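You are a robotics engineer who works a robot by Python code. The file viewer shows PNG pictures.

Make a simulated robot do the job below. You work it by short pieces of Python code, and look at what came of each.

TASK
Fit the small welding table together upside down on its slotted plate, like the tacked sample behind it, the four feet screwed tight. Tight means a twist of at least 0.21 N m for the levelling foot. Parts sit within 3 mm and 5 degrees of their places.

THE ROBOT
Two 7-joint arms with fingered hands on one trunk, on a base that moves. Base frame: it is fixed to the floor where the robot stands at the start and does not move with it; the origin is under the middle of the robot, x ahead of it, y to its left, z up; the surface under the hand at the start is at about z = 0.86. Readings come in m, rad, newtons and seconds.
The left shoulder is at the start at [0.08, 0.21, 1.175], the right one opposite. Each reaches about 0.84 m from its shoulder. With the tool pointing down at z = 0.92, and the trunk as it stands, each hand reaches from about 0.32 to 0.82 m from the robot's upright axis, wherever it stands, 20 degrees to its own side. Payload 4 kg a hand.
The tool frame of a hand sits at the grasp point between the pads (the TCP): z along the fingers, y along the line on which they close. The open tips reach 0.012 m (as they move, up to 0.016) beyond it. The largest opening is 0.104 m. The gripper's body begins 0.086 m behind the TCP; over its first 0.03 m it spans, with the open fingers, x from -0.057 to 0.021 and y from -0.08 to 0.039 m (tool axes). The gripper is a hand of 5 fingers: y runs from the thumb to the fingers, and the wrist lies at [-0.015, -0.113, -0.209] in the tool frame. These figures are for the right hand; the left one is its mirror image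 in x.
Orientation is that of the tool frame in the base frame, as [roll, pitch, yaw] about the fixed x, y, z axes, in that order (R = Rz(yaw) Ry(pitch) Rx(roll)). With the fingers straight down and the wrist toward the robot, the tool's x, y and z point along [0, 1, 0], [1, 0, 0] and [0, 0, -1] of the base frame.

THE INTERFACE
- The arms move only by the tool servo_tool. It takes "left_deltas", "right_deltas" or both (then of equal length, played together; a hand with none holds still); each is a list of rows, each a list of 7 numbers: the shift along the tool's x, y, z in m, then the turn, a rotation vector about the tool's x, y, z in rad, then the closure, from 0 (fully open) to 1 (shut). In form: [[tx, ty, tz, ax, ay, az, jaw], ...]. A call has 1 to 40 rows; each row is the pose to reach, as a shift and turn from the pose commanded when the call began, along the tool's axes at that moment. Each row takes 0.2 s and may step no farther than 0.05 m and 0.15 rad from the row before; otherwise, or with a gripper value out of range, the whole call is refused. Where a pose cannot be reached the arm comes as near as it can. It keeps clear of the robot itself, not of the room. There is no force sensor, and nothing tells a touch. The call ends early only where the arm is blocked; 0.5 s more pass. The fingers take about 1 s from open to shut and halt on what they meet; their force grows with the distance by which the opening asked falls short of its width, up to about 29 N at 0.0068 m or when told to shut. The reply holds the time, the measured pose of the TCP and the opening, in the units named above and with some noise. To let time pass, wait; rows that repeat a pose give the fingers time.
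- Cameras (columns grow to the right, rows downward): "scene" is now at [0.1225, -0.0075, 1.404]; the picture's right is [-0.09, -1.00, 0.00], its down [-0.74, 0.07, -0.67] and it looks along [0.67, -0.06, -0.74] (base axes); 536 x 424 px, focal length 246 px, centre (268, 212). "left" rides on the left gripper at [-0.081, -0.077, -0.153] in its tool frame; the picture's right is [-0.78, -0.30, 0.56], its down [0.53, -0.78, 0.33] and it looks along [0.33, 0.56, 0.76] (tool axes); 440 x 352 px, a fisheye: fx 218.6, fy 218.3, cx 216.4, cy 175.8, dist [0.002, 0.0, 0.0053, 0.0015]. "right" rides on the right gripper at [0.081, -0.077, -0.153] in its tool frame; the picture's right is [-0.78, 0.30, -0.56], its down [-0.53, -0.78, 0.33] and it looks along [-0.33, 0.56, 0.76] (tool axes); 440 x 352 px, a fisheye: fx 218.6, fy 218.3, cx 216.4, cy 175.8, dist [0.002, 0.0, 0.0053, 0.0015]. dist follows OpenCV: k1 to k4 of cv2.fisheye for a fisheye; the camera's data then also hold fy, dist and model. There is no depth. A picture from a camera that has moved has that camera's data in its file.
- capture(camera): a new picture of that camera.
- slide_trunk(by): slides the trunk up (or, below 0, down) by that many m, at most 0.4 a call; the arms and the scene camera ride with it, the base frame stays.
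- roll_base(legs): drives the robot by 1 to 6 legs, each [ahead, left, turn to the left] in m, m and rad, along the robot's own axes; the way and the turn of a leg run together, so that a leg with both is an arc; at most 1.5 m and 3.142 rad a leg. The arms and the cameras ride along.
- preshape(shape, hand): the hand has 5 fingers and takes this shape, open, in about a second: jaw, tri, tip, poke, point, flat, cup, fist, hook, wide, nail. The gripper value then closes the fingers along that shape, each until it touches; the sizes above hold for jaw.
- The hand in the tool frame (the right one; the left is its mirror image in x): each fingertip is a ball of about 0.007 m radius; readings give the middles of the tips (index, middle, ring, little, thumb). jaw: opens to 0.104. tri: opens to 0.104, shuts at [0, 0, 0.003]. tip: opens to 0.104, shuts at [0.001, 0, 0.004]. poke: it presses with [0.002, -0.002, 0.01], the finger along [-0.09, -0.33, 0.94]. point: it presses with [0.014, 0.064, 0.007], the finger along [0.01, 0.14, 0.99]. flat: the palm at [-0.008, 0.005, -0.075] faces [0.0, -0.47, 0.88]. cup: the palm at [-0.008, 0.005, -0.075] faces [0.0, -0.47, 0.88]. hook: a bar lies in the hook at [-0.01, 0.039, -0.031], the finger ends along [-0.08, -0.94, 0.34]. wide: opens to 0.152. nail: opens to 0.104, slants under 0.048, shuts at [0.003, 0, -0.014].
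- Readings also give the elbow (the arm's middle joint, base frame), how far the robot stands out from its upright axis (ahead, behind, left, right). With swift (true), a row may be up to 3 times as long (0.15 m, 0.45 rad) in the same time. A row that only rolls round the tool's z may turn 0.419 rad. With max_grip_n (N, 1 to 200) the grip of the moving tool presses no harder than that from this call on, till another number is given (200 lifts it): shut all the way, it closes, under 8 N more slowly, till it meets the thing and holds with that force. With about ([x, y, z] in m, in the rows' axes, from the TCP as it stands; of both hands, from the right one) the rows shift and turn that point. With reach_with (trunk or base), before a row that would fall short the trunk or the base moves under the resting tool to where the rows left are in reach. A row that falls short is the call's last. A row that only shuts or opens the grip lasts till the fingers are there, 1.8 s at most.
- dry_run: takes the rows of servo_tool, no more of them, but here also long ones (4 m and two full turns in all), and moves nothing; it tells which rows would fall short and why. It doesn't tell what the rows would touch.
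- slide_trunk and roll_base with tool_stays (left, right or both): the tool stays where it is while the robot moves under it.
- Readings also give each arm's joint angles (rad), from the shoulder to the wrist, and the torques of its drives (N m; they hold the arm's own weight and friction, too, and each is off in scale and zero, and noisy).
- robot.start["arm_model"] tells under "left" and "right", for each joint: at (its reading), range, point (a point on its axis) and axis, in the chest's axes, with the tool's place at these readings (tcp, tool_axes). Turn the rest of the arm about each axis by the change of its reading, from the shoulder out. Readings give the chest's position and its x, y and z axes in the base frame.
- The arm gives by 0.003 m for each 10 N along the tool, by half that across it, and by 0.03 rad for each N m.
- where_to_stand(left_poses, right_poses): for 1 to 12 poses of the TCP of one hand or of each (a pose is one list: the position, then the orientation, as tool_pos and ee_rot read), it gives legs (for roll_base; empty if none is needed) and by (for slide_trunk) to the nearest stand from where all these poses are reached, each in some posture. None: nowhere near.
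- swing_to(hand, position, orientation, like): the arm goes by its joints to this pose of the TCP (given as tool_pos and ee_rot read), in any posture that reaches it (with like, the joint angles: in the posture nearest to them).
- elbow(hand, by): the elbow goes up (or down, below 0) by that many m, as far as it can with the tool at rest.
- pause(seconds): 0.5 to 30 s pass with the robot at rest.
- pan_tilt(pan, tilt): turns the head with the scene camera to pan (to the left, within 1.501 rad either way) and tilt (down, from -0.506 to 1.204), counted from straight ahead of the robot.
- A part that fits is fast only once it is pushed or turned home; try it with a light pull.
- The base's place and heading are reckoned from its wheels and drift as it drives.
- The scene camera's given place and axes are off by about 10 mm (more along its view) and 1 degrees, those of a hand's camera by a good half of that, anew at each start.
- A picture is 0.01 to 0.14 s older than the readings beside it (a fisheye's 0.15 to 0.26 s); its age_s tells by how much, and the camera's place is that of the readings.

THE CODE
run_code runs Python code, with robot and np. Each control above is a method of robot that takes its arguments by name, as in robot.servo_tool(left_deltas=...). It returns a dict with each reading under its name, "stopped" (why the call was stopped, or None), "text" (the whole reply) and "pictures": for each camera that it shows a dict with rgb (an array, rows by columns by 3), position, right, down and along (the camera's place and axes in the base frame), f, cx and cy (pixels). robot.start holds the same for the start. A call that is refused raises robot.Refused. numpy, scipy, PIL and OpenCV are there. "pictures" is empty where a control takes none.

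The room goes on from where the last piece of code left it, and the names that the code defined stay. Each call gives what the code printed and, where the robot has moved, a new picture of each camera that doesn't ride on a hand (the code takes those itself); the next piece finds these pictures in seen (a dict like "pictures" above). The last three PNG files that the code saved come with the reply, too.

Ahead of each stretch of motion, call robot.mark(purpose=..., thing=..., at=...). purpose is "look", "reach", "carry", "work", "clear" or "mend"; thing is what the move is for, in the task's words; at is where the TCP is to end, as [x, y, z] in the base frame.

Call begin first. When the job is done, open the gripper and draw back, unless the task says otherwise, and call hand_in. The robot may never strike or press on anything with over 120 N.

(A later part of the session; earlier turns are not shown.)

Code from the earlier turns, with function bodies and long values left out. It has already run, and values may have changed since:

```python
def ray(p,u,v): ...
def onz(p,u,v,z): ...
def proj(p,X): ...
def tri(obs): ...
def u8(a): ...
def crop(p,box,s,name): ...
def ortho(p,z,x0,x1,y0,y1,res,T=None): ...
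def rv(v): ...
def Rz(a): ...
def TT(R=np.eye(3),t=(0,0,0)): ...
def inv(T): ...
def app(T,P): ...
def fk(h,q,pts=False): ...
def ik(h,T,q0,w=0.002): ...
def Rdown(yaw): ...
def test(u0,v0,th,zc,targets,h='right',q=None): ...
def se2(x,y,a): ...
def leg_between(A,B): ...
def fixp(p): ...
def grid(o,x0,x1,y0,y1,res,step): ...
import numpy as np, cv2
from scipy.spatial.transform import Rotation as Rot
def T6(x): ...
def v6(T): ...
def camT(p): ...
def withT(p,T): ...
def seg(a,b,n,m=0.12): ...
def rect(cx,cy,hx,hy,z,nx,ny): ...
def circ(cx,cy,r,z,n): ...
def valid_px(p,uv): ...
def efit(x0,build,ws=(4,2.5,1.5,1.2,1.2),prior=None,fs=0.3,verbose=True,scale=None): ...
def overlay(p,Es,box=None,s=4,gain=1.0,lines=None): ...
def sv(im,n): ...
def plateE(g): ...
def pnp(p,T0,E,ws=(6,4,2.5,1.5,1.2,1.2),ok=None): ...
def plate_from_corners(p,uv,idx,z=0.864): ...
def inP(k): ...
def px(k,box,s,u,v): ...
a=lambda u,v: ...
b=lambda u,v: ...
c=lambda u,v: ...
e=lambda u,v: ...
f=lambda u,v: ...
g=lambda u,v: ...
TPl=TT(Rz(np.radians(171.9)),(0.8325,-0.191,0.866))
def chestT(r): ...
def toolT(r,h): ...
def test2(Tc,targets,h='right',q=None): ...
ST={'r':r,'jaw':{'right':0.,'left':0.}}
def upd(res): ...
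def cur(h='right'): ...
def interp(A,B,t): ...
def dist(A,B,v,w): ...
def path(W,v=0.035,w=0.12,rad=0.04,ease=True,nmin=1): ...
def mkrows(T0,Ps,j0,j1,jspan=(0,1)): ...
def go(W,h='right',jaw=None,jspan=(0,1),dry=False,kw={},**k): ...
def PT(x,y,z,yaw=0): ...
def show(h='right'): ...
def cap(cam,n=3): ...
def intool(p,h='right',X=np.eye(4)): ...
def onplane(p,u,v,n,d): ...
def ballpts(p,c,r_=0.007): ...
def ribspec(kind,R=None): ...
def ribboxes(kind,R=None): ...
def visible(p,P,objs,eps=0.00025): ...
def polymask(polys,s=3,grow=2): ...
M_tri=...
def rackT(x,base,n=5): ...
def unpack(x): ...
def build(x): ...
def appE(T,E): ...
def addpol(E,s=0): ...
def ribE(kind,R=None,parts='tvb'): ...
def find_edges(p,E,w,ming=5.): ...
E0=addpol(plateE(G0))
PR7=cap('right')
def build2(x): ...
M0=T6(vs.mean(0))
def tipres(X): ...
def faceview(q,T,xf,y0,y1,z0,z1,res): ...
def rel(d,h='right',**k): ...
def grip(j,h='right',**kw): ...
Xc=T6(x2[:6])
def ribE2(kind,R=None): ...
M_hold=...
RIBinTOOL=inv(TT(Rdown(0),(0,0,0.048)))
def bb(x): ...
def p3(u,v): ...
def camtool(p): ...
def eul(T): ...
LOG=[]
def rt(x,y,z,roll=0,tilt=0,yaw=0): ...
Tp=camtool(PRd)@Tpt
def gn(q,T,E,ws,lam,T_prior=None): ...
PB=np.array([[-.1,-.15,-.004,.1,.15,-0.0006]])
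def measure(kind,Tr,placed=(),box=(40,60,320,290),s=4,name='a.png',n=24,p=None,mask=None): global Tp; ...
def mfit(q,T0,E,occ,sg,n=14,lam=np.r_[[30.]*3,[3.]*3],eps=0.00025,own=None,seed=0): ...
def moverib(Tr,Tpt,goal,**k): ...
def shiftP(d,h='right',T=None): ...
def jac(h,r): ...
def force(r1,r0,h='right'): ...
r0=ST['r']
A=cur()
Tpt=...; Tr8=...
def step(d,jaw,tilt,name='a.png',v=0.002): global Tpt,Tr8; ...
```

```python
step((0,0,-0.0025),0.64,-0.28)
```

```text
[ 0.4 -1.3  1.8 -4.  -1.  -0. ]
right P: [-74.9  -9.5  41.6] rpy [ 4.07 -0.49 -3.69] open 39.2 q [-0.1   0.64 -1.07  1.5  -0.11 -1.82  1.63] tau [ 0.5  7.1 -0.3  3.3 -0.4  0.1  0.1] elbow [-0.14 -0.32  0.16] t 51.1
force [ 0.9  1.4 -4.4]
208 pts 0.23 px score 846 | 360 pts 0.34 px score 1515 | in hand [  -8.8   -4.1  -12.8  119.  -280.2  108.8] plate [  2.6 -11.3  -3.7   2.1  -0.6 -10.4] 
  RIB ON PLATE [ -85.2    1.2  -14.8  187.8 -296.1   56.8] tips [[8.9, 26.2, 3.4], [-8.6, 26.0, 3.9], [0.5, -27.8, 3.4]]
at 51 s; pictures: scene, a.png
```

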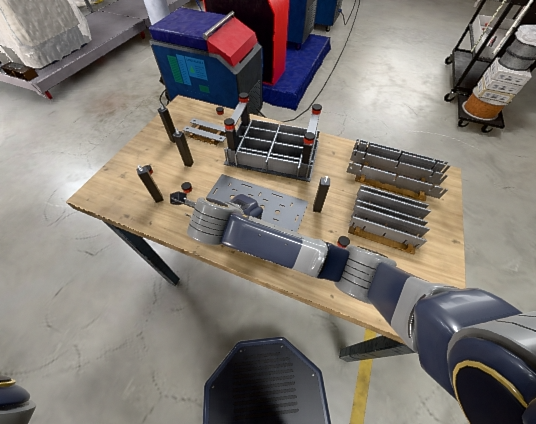

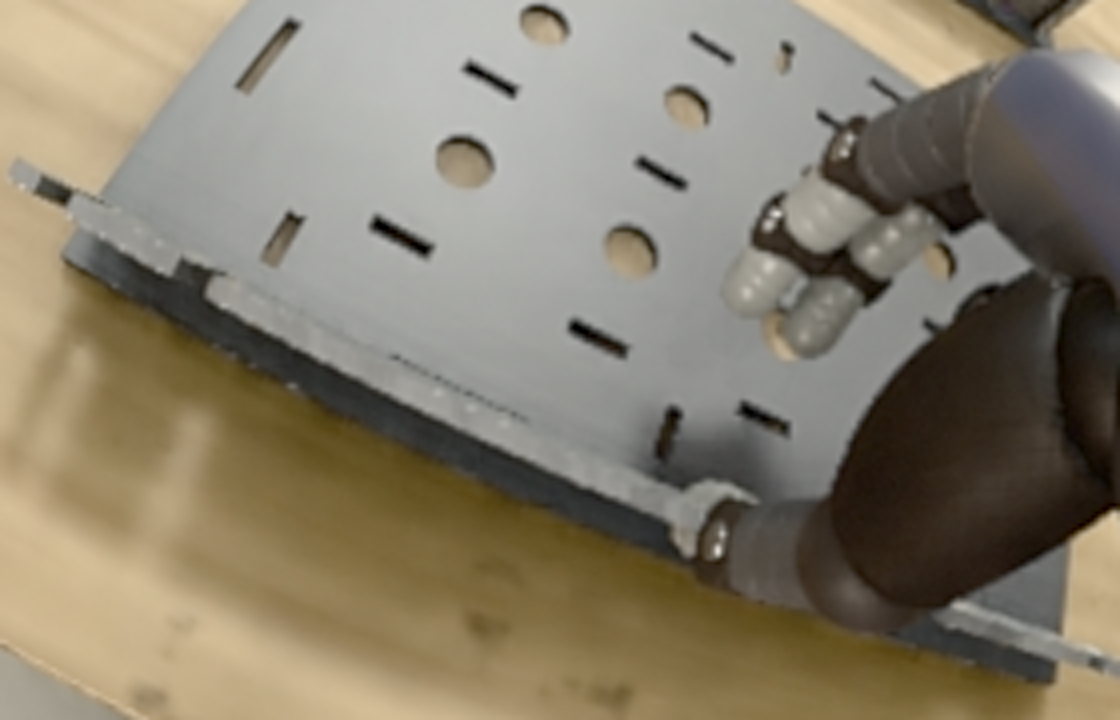

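```python
# mount: the thumb sits in the middle slot, which fixes the depth along the line of sight
Cc=M0@Xc;dview=(np.array([0,0,0.003])-Cc[:3,3]);dview/=np.linalg.norm(dview);sh=dview*(0.0048/dview[0]);print(sh)
Xold=Xc;Xc=inv(M0)@TT(t=sh)@M0@Xold;print(v6(Xc)*1000)
print(proj(withT(PR7,M0@Xc),np.array([[9.0,11.3,3.9],[-8.8,9.8,3.6]])/1000),'seen (212.6,195.2) (227.8,205.2)')
Tp=TT(t=camtool(LOG[-1][0])[:3,:3]@sh)@LOG[-2][0]['r'] if False else camtool(LOG[-2][0])@TT(t=sh)@LOG[-2][2]
print(eul(inv(TPl)@Tp))
A=cur();go([shiftP((-0.0055,0,0.002))],v=0.001,jaw=0.97,ease=False,kw=dict(max_grip_n=5));grip(1.0);upd(robot.pause(seconds=0.5));print(eul(inv(A)@cur()));show();print('force',force(ST['r'],r0))
p=cap('right');Tr8,Tpt=measure('Lo',inv(camtool(p))@Tp@rt(-0.085,0,0.0,0,-0.03,0),s=5,n=60,box=(40,110,320,290),p=p)
```

```text
[ 0.0048 -0.0048 -0.0093]
[-0.9295  3.3477 -0.5973  1.8784  2.4648 13.8195]
[[211.0094 197.4371]
 [226.1199 208.1641]] seen (212.6,195.2) (227.8,205.2)
[-1.8 -5.7  4.8  3.2 -1.8 -9.2]
off target (tool axes) [0.0005 0.0005 0.0027 0.004  0.002  0.    ]
[ 0.2 -4.8  0.7  3.   2.   0. ]
right P: [-79.6  -9.   40.9] rpy [ 4.18 -0.32 -3.68] open 19.2 q [-0.11  0.64 -1.07  1.51 -0.11 -1.83  1.64] tau [ 1.2  8.8 -0.   4.2 -0.9 -0.1  0. ] elbow [-0.14 -0.32  0.16] t 72.6
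force [ 1.1 -0.  -0.4]
189 pts 0.29 px score 707 | 365 pts 0.27 px score 1599 | in hand [   3.5    0.1    5.2 -164.5 -371.8   18. ] plate [-2.  -5.7  4.5  2.7 -0.6 -9.2] 
  RIB ON PLATE [ -73.8   -0.4   -5.9  -94.2 -380.7  -36.9] tips [[9.2, 13.8, 2.7], [-8.8, 14.3, 3.4], [0.3, -15.6, 1.9]]
at 75 s; pictures: scene, a.png
```

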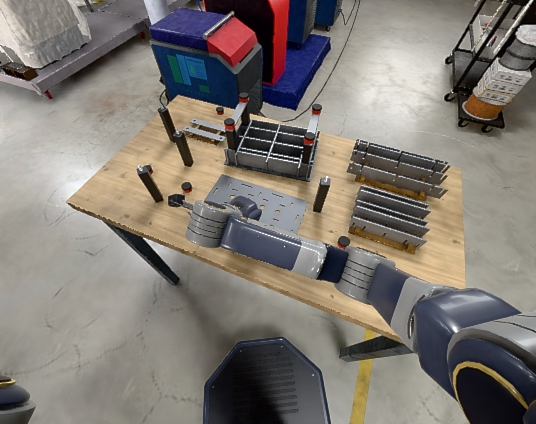

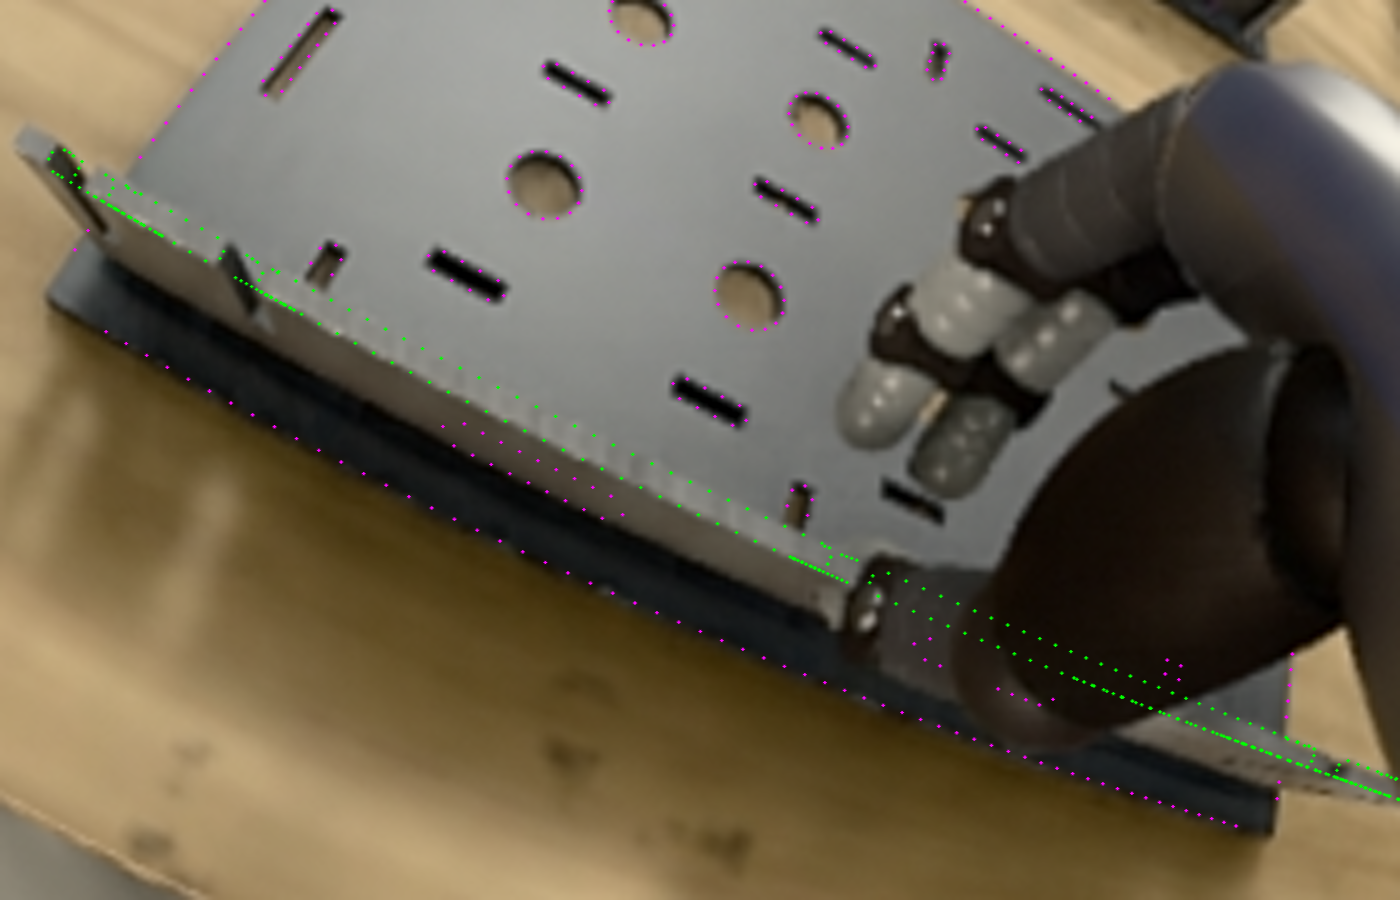

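```python
lib9 = r'''
def seated(kind,Tnom,placed=(),box=(40,110,320,290),s=4,name='a.png',p=None,mask=None,rng=(-0.45,0.3),dz=(0,)):
    """rib standing in its slots: scan its lean, then refine"""
    global Tp
    p=p or cap('right');p['mask']=M_hold if mask is None else mask;qt=withT(p,M0@Xc);E=ribE2(kind);B=ribboxes(kind)
    Tpt=inv(camtool(p))@Tp;objs=lambda:[(Tpt@T,ribboxes(k)) for k,T in placed]
    Tpt,visP,s2=mfit(qt,Tpt,E0,[(Tpt@Tnom,B)]+objs(),np.r_[[0.002]*3,[0.004]*3],n=6,eps=-0.004,lam=np.r_[[30.]*3,[30.]*3])
    best=None
    for z in dz:
      for t in np.arange(rng[0],rng[1],0.025):
        T=Tpt@Tnom@rt(0,0,z,0,t,0);v=visible(qt,appE(T,E),[(T,B),(Tpt,PB)]+objs())
        c=gn(qt,T,E[v],(2,1.5,1.2),np.r_[[600.]*3,100,3,100]);sc=c[1]/max(v.sum(),1)**0.5
        if best is None or sc>best[0]:best=(sc,c[0])
    Tr,vis,s1=mfit(qt,best[1],E,[(Tpt,PB)]+objs(),np.zeros(6),n=1,own=B)
    Tpt,visP,s2=mfit(qt,Tpt,E0,[(Tr,B)]+objs(),np.zeros(6),n=1,eps=-0.0015,lam=np.r_[[30.]*3,[30.]*3])
    Tp=camtool(p)@Tpt
    print(s1,'|',s2,'| in hand',eul(inv(RIBinTOOL)@Tr),'plate',eul(inv(TPl)@Tp),'\n  RIB vs its place',eul(inv(Tpt@Tnom)@Tr),'tips',(np.array(p['r']['right_fingertips'])[[0,1,4]]*1000).round(1).tolist())
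    if name: sv(overlay(qt,[appE(Tr,E)[vis][::2],appE(Tpt,E0)[visP&valid_px(qt,proj(qt,app(Tpt,E0[:,:3])))][::2]],box,s,gain=1.4),name)
    LOG.append((p,Tr,Tpt,kind))
    return Tr,Tpt
'''
exec(lib9)
NOM1=rt(-0.085,0,0)
A=cur();ST['jaw']['right']=0.93
go([shiftP((0.008,0,0.0005))],v=0.003,kw=dict(max_grip_n=200));print(eul(inv(A)@cur()));show();print('force',force(ST['r'],r0))
Tr8,Tpt=seated('Lo',NOM1,mask=M_tri)
```

```text
off target (tool axes) [-0.0026 -0.0026  0.0008  0.0052  0.001   0.    ]
[-2.1  5.4  0.4  5.2  1.   0. ]
right P: [-74.3 -11.4  40.4] rpy [ 4.24 -0.02 -3.66] open 12.1 q [-0.08  0.65 -1.09  1.5  -0.09 -1.82  1.64] tau [ 1.3 10.7  1.1  3.2 -2.2 -0.1 -0. ] elbow [-0.14 -0.32  0.17] t 78.0
force [ 5.7 -0.   0.7]
242 pts 0.14 px score 1289 | 321 pts 0.32 px score 1305 | in hand [-12.    0.2  11.9 -69.2 136.   53.8] plate [ -2.4  -4.9   4.3   2.4  -4.2 -11.5] 
  RIB vs its place [  0.8  -0.5  -0.2   2.  134.9   1.1] tips [[7.4, 5.7, -0.4], [-10.1, 6.3, -0.3], [1.1, -8.9, -0.1]]
at 78 s; pictures: scene, a.png
```

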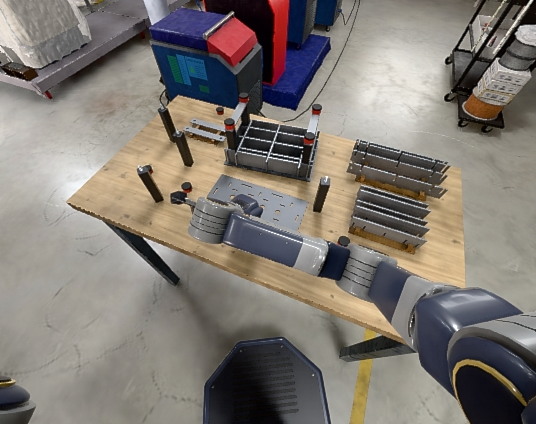

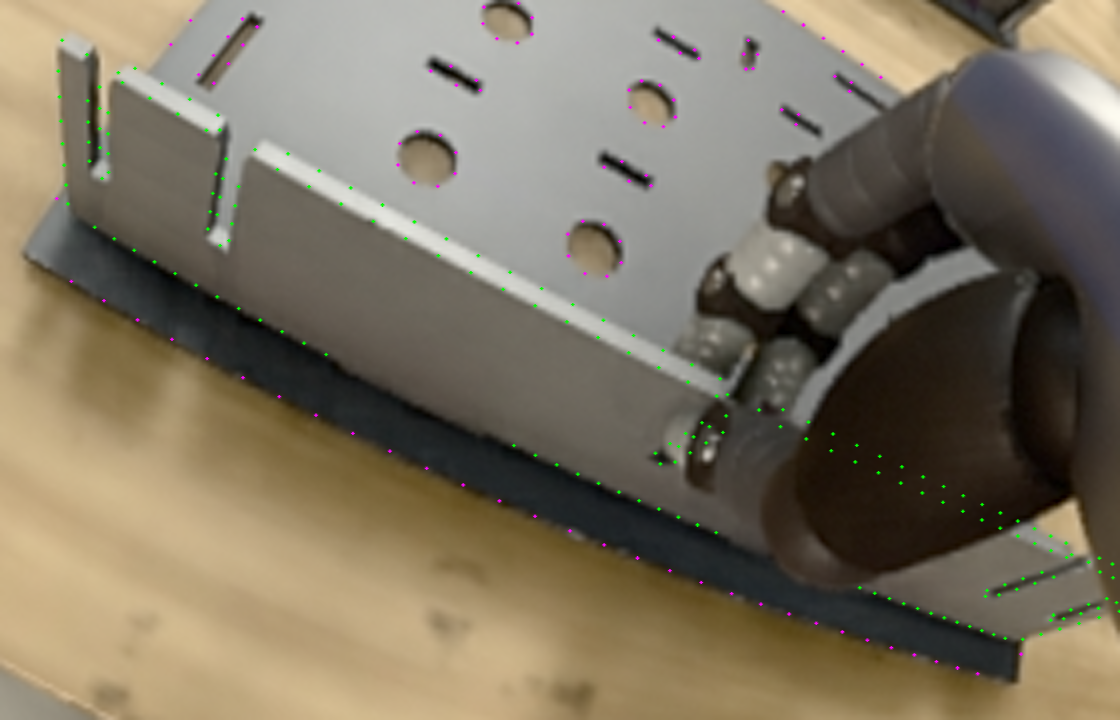

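```python
A=cur();go([shiftP((-0.0065,0.001,0))],v=0.002);print(eul(inv(A)@cur()));show();print('force',force(ST['r'],r0))
Tr8,Tpt=seated('Lo',NOM1,mask=M_tri)
```

```text
[ 2.3 -6.1  0.7 -1.3 -0.   1. ]
right P: [-80.3  -8.7  39.9] rpy [ 4.24 -0.09 -3.72] open 12.2 q [-0.1   0.64 -1.09  1.51 -0.09 -1.83  1.65] tau [ 1.7 10.4  1.1  4.2 -2.2  0.2  0. ] elbow [-0.14 -0.32  0.16] t 79.4
force [5.1 0.9 2.3]
230 pts 0.16 px score 1186 | 312 pts 0.29 px score 1329 | in hand [ -7.2   0.1  12.1 -69.6  61.6  54.7] plate [-3.9 -6.4  3.8  3.8 -5.9 -9.4] 
  RIB vs its place [ 0.2 -0.3  0.6 -0.5 59.6 -0.3] tips [[7.3, 5.2, 1.4], [-10.5, 5.1, -1.0], [0.2, -5.9, -1.0]]
at 79 s; pictures: scene, a.png
```

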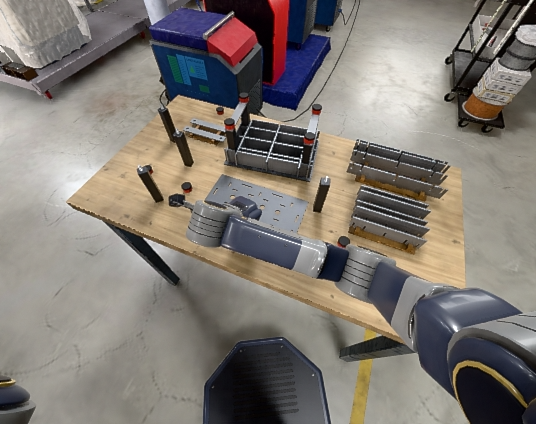

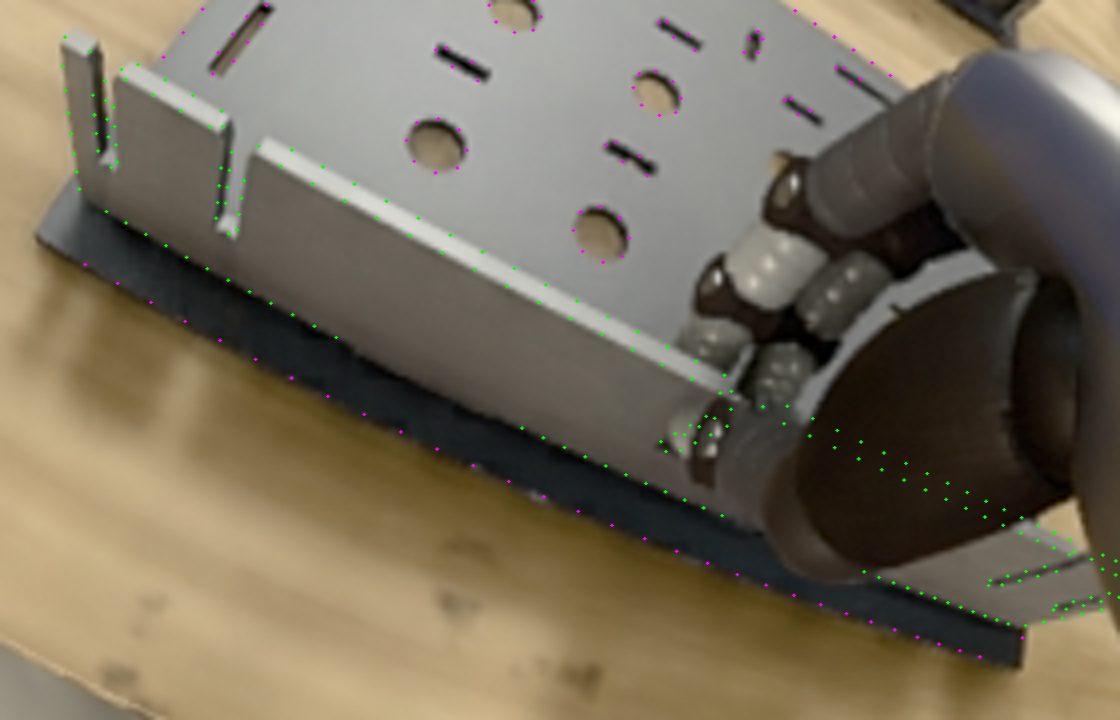

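```python
robot.mark(purpose='work',thing='first tall long rib',at=list(shiftP((-0.003,0,-0.005))[:3,3]))
A=cur();go([shiftP((-0.004,0,-0.001)),shiftP((-0.004,0,-0.007))],v=0.002,rad=0.001);print(eul(inv(A)@cur()));show();print('force',force(ST['r'],LOG[2][0]['r']))
Tr8,Tpt=seated('Lo',NOM1,mask=M_tri)
```

```text
off target (tool axes) [ 0.0001 -0.0006 -0.0059 -0.0028  0.003  -0.002 ]
[-0.6 -4.6  1.  -2.9  3.  -2. ]
right P: [-84.9  -8.9  38.8] rpy [ 4.41 -0.26 -3.62] open 12.6 q [-0.1   0.64 -1.09  1.51 -0.1  -1.82  1.66] tau [ 1.7  7.1  0.2  1.2 -0.9  0.1  0. ] elbow [-0.14 -0.32  0.16] t 80.9
force [  5.4   2.5 -16.6]
222 pts 0.17 px score 1134 | 301 pts 0.24 px score 1384 | in hand [ -2.6  -0.2  13.3 -71.7  10.2  54.3] plate [-3.2 -5.9  2.7  5.4 -2.8 -7.5] 
  RIB vs its place [ 0.  -0.1  0.3 -0.1  3.8 -1.4] tips [[7.3, 5.2, 1.4], [-8.9, 6.0, -1.0], [0.5, -4.0, -1.1]]
at 81 s; pictures: scene, a.png
```

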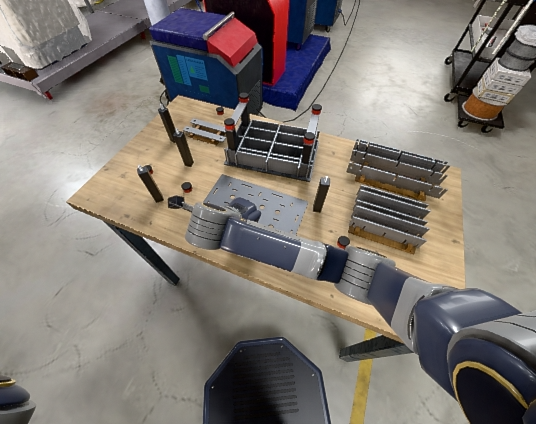

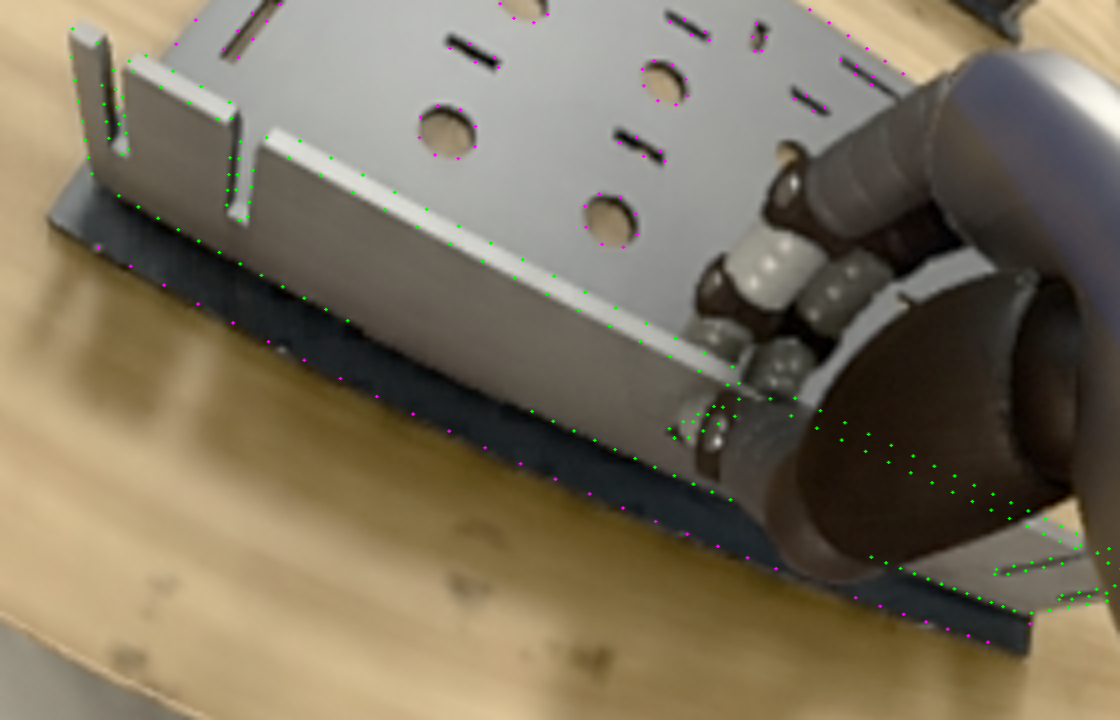

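```python
A=cur();go([shiftP((0,0,0.0115))],v=0.003);print(eul(inv(A)@cur()));show();print('force',force(ST['r'],LOG[2][0]['r']))
Tr8,Tpt=seated('Lo',NOM1,mask=M_tri,dz=(0,0.003),rng=(-0.25,0.15))
```

```text
off target (tool axes) [-0.0011  0.0012  0.0092  0.002  -0.008  -0.    ]
[-0.2  1.2 -2.2  2.  -8.  -0. ]
right P: [-83.7  -9.4  41. ] rpy [ 3.95 -0.15 -3.61] open 11.2 q [-0.11  0.64 -1.08  1.52 -0.1  -1.84  1.65] tau [ 1.8 11.9  1.   6.5 -2.5  0.   0. ] elbow [-0.14 -0.31  0.16] t 82.6
force [ 2.4 -0.4  1.7]
227 pts 0.17 px score 1122 | 300 pts 0.26 px score 1379 | in hand [ -2.9   0.1  12.5 -74.7  -4.   53.7] plate [-2.4 -7.1  5.1  3.6 -6.3 -8.8] 
  RIB vs its place [-0.1  0.2  2.  -9.1 -6.4 -1.4] tips [[7.0, 3.8, -0.1], [-8.6, 5.8, 0.2], [1.6, -3.9, -1.3]]
at 83 s; pictures: scene, a.png
```

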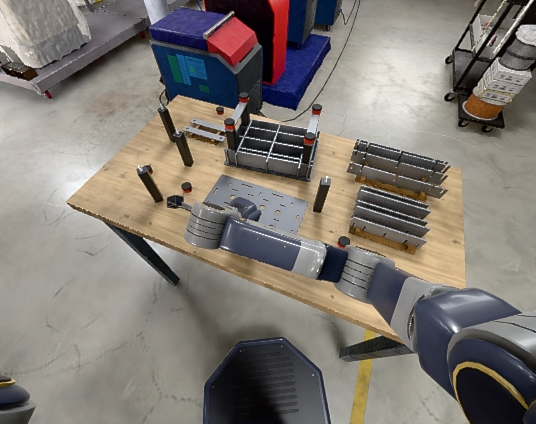

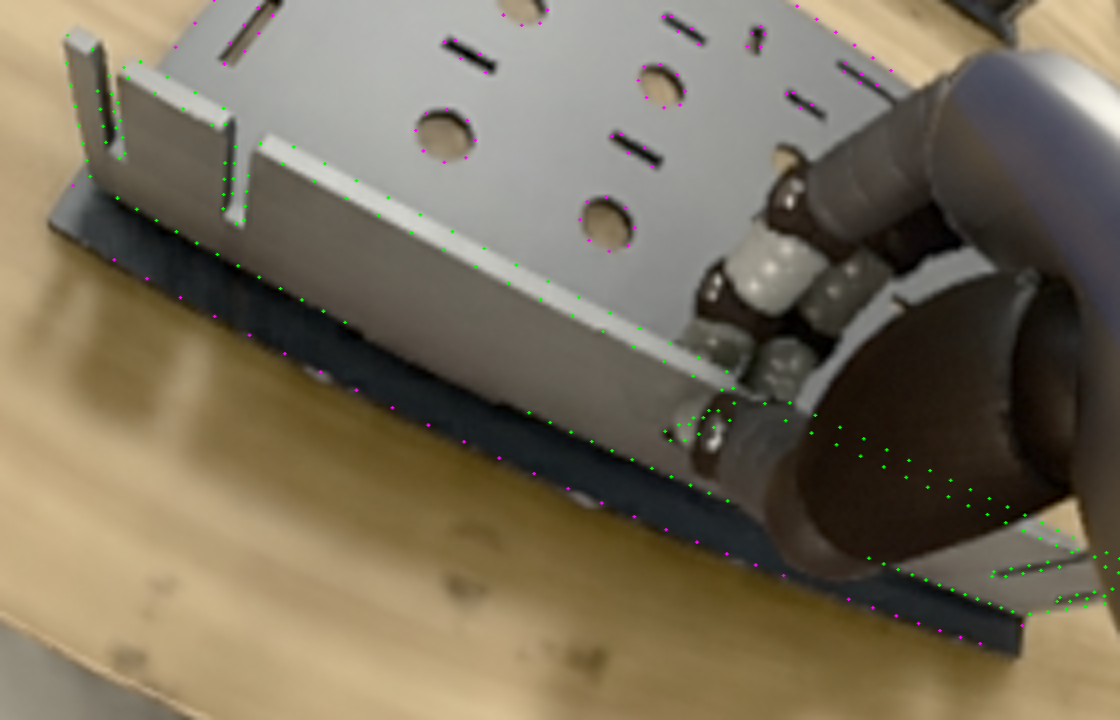

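```python
robot.mark(purpose='mend',thing='first tall long rib (left hand steadies it)',at=list(app(Tp,[-0.085,0.08,0.043])))
rho=np.radians(50)
def LP(back,dx=0,y0=0.08,z0=0.043): return Tp@TT(rv([-rho,0,0])@Rdown(0),(-0.085+dx,y0,z0))@TT(t=(0,0,-back))
T=inv(Tp)@LP(0);print(T[:3,:3],app(T,[-0.081,-0.077,-0.153]),app(inv(Tp)@cur(),[0.081,-0.077,-0.153]))
show('left')
mid=Tp@TT(rv([-rho*0.7,0,0])@Rdown(0.1),(-0.11,0.17,0.19))
print(go([mid,LP(0.05)],'left',jaw=0.7,dry=True));print(go([mid,LP(0.05),LP(0)],'left',jaw=0.7,dry=True))
q,e,mg=ik('left',inv(chestT(ST['r']))@LP(0),np.array(ST['r']['left_joint angles']));print(q,e,mg,app(inv(Tp)@chestT(ST['r']),fk('left',q,True)[1]).round(3))
```

```text
[[-0.      1.      0.    ]
 [ 0.6428  0.     -0.766 ]
 [-0.766   0.     -0.6428]] [-0.162   0.1451  0.2034] [-0.1536  0.072   0.1947]
left P: [-263.9  390.8  336.8] rpy [-0.    0.15 28.14] open 103.6 q [ 1.36  1.47 -0.91  1.46  1.36 -1.57 -0.  ] tau [ 0.8 12.9  4.9  1.  -0.   0.8  0.1] elbow [-0.59  0.25  0.37] t 82.6
every row is in reach
left fingertips at the last pose, as now bent (base frame): [[0.846, -0.298, 0.951], [0.844, -0.308, 0.938], [0.841, -0.322, 0.927], [0.84, -0.346, 0.928], [0.961, -0.32, 0.946]]
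every row is in reach
left fingertips at the last pose, as now bent (base frame): [[0.852, -0.26, 0.919], [0.849, -0.27, 0.905], [0.846, -0.284, 0.895], [0.846, -0.308, 0.896], [0.967, -0.282, 0.914]]
[ 0.9143  0.6325 -1.1332  1.2408  1.5684 -1.2185 -0.2857] 2.1049063730080842e-05 0.78865337897346 [[-0.488 -0.022  0.476]
 [-0.488 -0.023  0.406]
 [-0.481  0.03   0.333]
 [-0.481  0.147  0.159]
 [-0.388  0.174  0.172]
 [-0.198  0.25   0.166]
 [-0.156  0.207  0.13 ]]
at 83 s; pictures: scene
```

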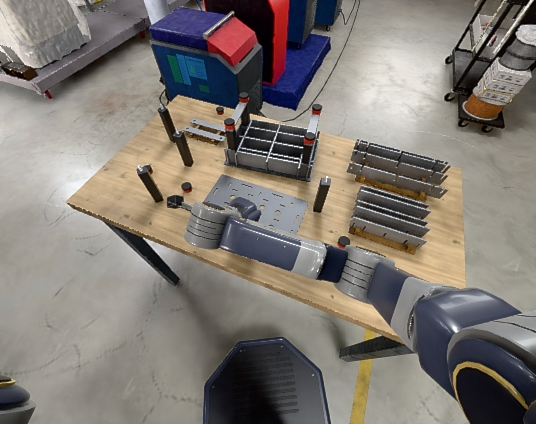

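```python
go([shiftP((0,0,-0.005))],v=0.003);show()
go([mid,LP(0.05)],'left',jaw=0.7,jspan=(0,0.6),rad=0.06);show('left')
pR=cap('right');pL=cap('left')
Tr8,Tpt=seated('Lo',NOM1,mask=M_tri,p=pR,name=None,rng=(-0.2,0.15))
ftL=app(cur('left'),np.array(ST['r']['left_fingertips']))
q=withT(pR,camT(pR)@Xc)
sv(overlay(q,[ballpts(q,c) for c in ftL],(0,0,300,280),4,gain=1.3),'a.png')
sv(overlay(pL,[appE(Tp@NOM1,ribE2('Lo'))[::3]],(120,60,420,330),4,gain=1.3),'b.png')
```

```text
off target (tool axes) [ 0.0003 -0.     -0.0028 -0.0051  0.005   0.002 ]
right P: [-83.7  -9.3  38.8] rpy [ 4.24 -0.43 -3.75] open 12.2 q [-0.11  0.64 -1.08  1.51 -0.11 -1.83  1.65] tau [ 0.9 10.6  0.8  4.4 -1.9  0.4  0. ] elbow [-0.14 -0.32  0.16] t 83.7
off target (tool axes) [-0.0026 -0.0003 -0.001  -0.0006  0.001   0.001 ]
left P: [-87.2 110.8  82.7] rpy [-49.73  -0.43  -0.51] open 31.0 q [ 0.91  0.73 -1.08  1.22  1.63 -1.3  -0.26] tau [ 0.8 11.4  3.8  5.   1.   0.1  0.1] elbow [-0.47  0.17  0.18] t 87.6
188 pts 0.17 px score 838 | 295 pts 0.23 px score 1332 | in hand [ -2.7   0.3  12.8 -64.5   6.5  55.8] plate [ -0.5  -7.1   4.2   1.3  -3.8 -11. ] 
  RIB vs its place [0.2 0.1 0.5 5.8 2.2 1.8] tips [[6.3, 5.3, 0.0], [-8.5, 6.6, -0.2], [1.6, -3.9, -1.3]]
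at 88 s; pictures: scene, a.png, b.png
```

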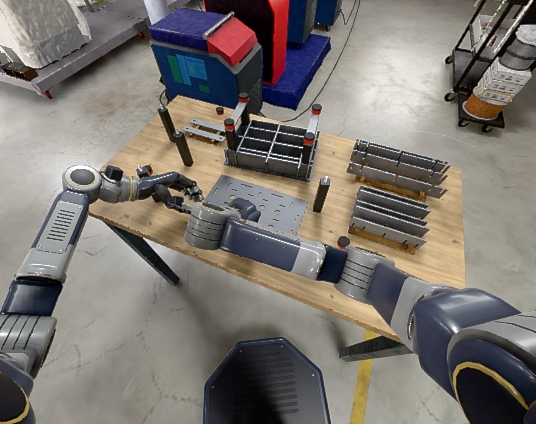

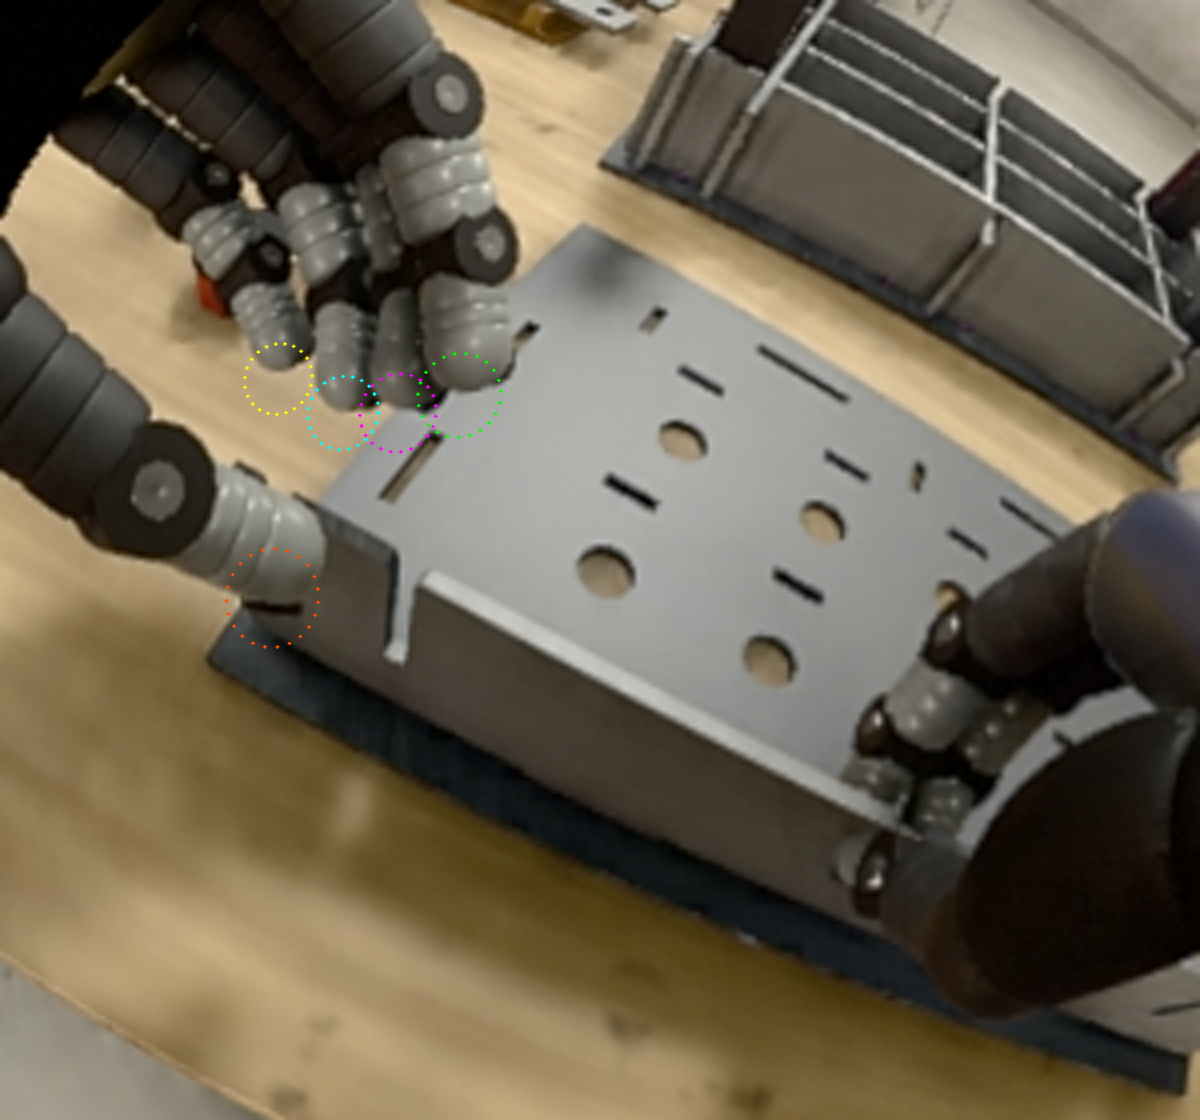

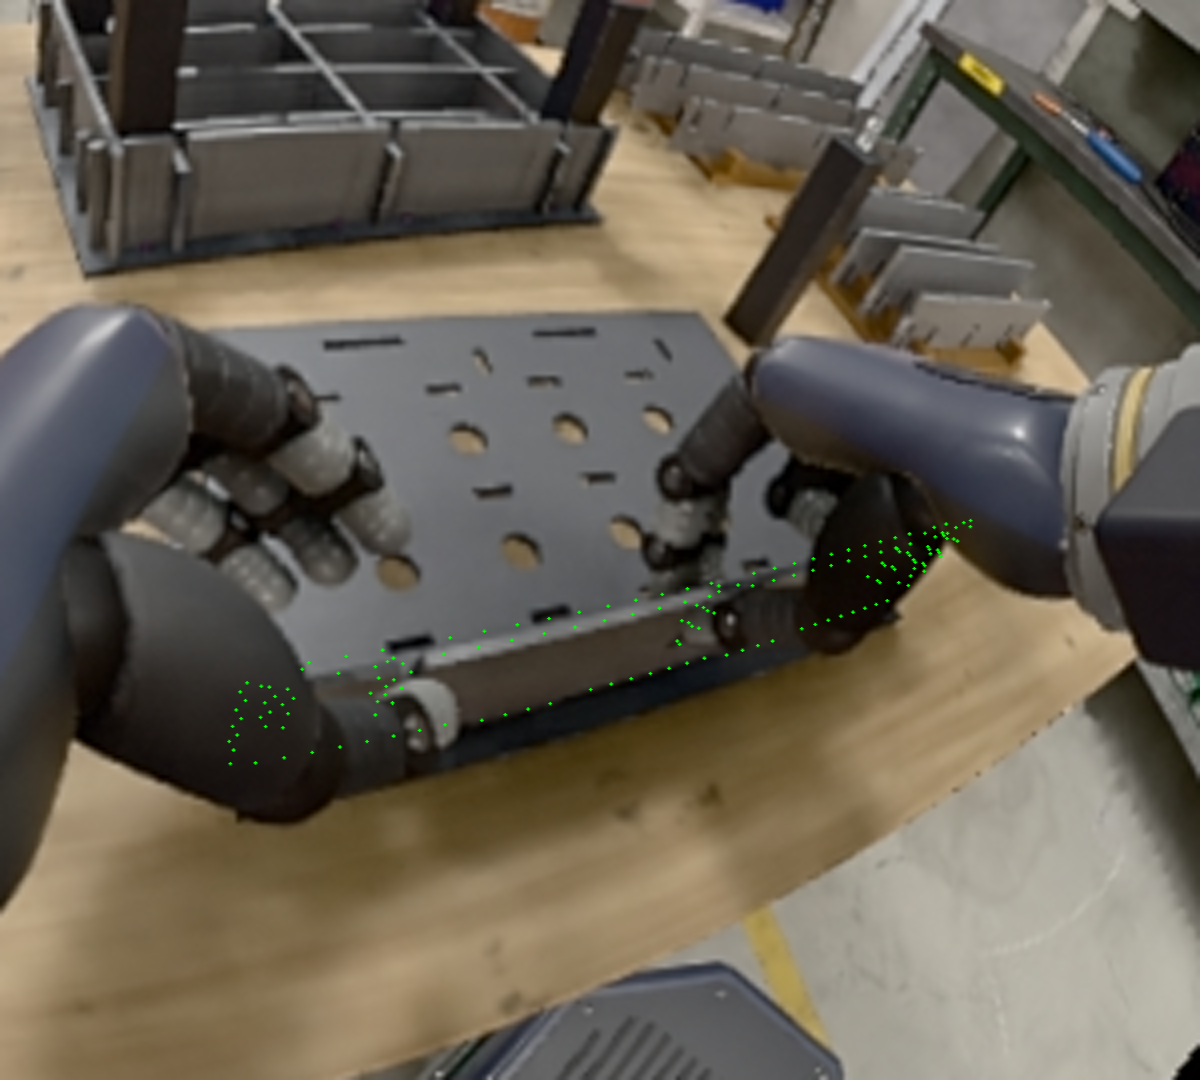

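```python
def cropmask(polys,box,s,grow=2):
    return polymask([[(box[0]*3+u*3/s,box[1]*3+v*3/s) for u,v in P] for P in polys],grow=grow)
pL['mask']=cropmask([[(-480,200),(150,300),(300,360),(420,520),(410,560),(290,610),(320,680),(460,680),(460,750),(300,830),(-480,1100)],[(750,340),(1300,330),(1300,700),(800,660),(640,620),(640,520),(660,460)]],(120,60),4)
TpL=Tp
for ws in[(6,4,3,2),(1.5,1.2)]:
    v=visible(pL,appE(TpL,E0),[(TpL@NOM1,ribboxes('Lo'))],eps=-0.002)
    TpL=pnp(pL,TpL,E0,ws=ws,ok=v)
print(eul(inv(Tp)@TpL))
cL=withT(pL,inv(TpL)@camT(pL));cR=withT(pR,inv(Tpt)@M0@Xc)
def c2(box,s,u,v): return (box[0]+(u+0.5)/s-0.5,box[1]+(v+0.5)/s-0.5)
obs={'Lindex':((467,348),(381,526)),'Lmiddle':((402,376),(328,557)),'Lring':((345,378),(268,580)),'LthumbIP':((156,490),(415,728)),'RindexDIP':((873,724),(655,548)),'RthumbIP':((872,875),(729,622)),'RindexPIP':((948,628),(676,476))}
ftP=app(inv(Tp),ftL)
for k,(a,b) in obs.items():
    X,res=tri([(cR,*c2((0,0),4,*a)),(cL,*c2((120,60),4,*b))]);print(k,(X*1000).round(1),res,'in right tool',(1000*app(Tpt,X)).round(1))
print((ftP*1000).round(1))
sv(overlay(cL,[E0[v&valid_px(cL,proj(cL,E0[:,:3]))],appE(NOM1,ribE2('Lo'))[::3]],(140,120,360,280),6,gain=1.3),'a.png')
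```

```text
fit: ['281/652 0.26']
fit: ['286/652 0.25']
[ 1.6 -1.7 -6.5 -0.9  4.1 20.3]
Lindex [-60.7 113.2  85. ] [array([-0.9,  1. ]), array([ 0.1, -0.9])] in right tool [120.2  15.3 -41.1]
Lmiddle [-60.6 124.1  72.3] [array([ 0.3, -0.3]), array([-0. ,  0.3])] in right tool [130.1  14.8 -27.7]
Lring [-59.  137.4  62.3] [array([ 0.5, -0.6]), array([-0. ,  0.6])] in right tool [142.8  15.6 -16.8]
LthumbIP [-115.9  128.7   99.4] [array([-0.1,  0.2]), array([-0. , -0.1])] in right tool [133.7 -40.7 -54.5]
RindexDIP [-62.8  11.2  49.6] [array([-0.,  0.]), array([ 0., -0.])] in right tool [ 16.   18.7 -13. ]
RthumbIP [-97.    5.9  57.1] [array([ 0.3, -0.4]), array([0. , 0.3])] in right tool [  9.4 -15.2 -20.9]
RindexPIP [-54.   13.4  76.7] [array([-0.5,  0.5]), array([ 0.1, -0.4])] in right tool [ 20.5  27.4 -39.8]
[[ -65.6  110.1   80.7]
 [ -65.   121.7   67.8]
 [ -63.5  134.9   57.6]
 [ -61.9  152.8   54.8]
 [-110.5  115.6   76. ]]
at 88 s; pictures: a.png
```

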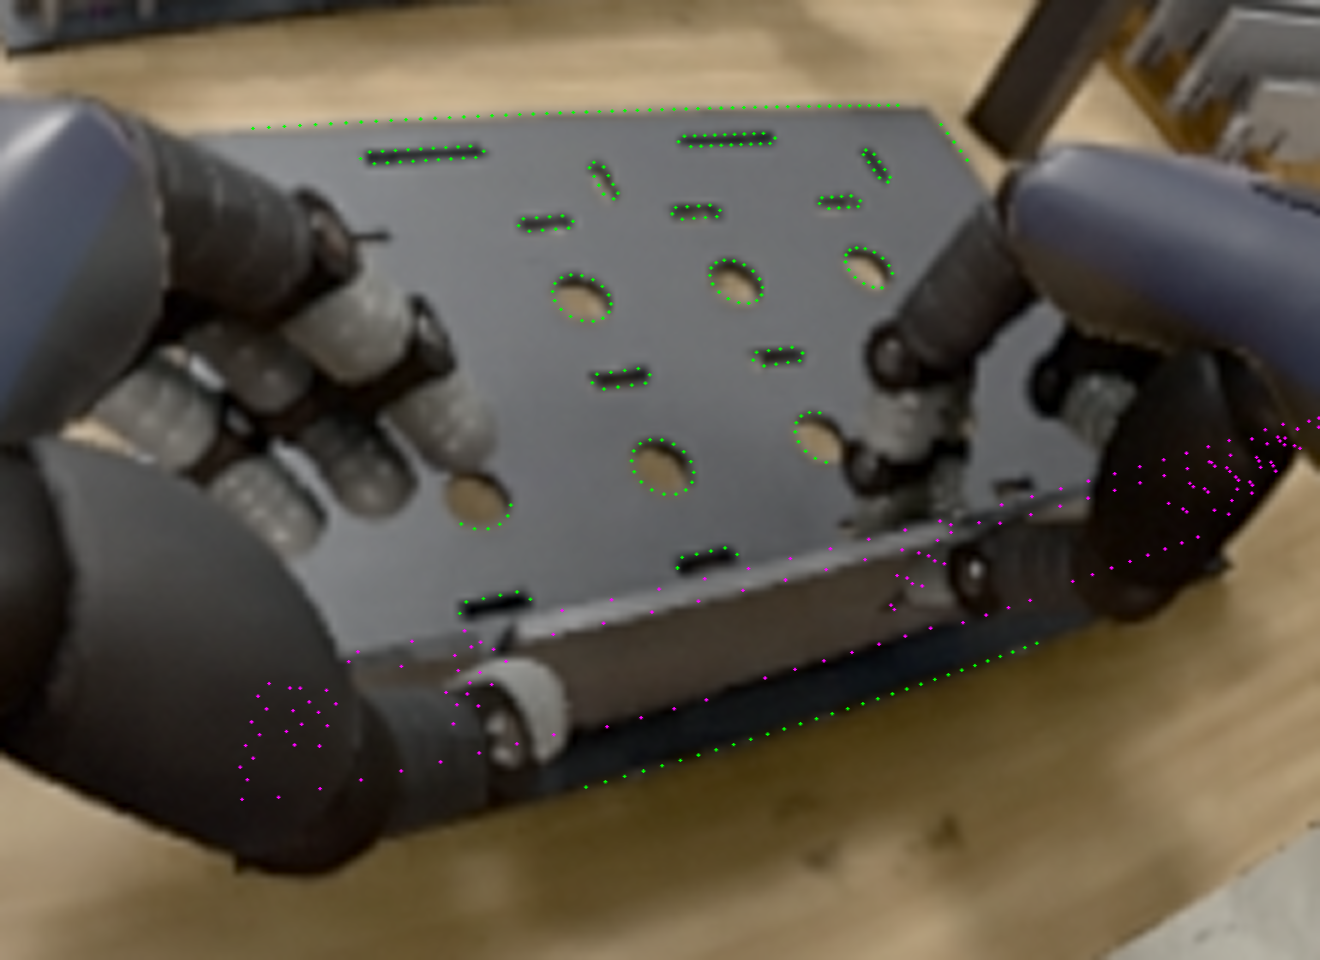

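```python
TpLt=Tp@TT(t=(-0.0046,-0.0027,-0.0045))
M0L=inv(cur('left'))@camT(pL);XcL=inv(M0L)@inv(cur('left'))@TpLt@camT(cL);print(v6(M0L),v6(XcL)*1000)
def LP(back,dx=0,y0=0.078,z0=0.043): return TpLt@TT(rv([-rho,0,0])@Rdown(0),(-0.085+dx,y0,z0))@TT(t=(0,0,-back))
go([LP(0)],'left',jaw=0.85,v=0.02,jspan=(0.3,1));show('left')
grip(0.945,'left');upd(robot.pause(seconds=0.5));show('left');show();rL0=ST['r'];print(ST['r']['left_fingertips'])
pR=cap('right');pL=cap('left')
sv(overlay(pR,[],(20,40,300,280),4,gain=1.3),'a.png');sv(overlay(pL,[],(160,120,400,280),5,gain=1.5),'b.png')
```

```text
[-0.0809 -0.0762 -0.1544 -0.6728 -0.6674 -2.5087] [-0.5648  1.9221 -3.8016 -1.2653 11.6001 17.147 ]
left P: [-88.8  69.1  41.3] rpy [-49.91  -0.35  -0.66] open 17.9 q [ 0.93  0.61 -1.15  1.25  1.56 -1.21 -0.29] tau [1.2 9.2 3.6 5.5 1.2 0.7 0.1] elbow [-0.49  0.14  0.16] t 89.1
left P: [-88.5  70.3  42.3] rpy [-49.85  -0.39  -0.62] open 8.2 q [ 0.93  0.61 -1.15  1.25  1.56 -1.21 -0.3 ] tau [ 0.2  9.8  3.1  5.4  1.  -0.   0.1] elbow [-0.49  0.14  0.16] t 90.5
right P: [-84.1  -9.2  39.7] rpy [ 4.24 -0.32 -3.74] open 11.9 q [-0.11  0.64 -1.08  1.51 -0.1  -1.83  1.66] tau [ 1.  10.5  0.7  5.1 -1.9  0.2  0. ] elbow [-0.14 -0.31  0.16] t 90.5
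[[-0.0051, 0.008, 0.0026], [0.0098, 0.0084, 0.0029], [0.0273, 0.0084, 0.001], [0.0424, 0.008, -0.0116], [-0.001, -0.0062, 0.0014]]
at 90 s; pictures: scene, a.png, b.png
```

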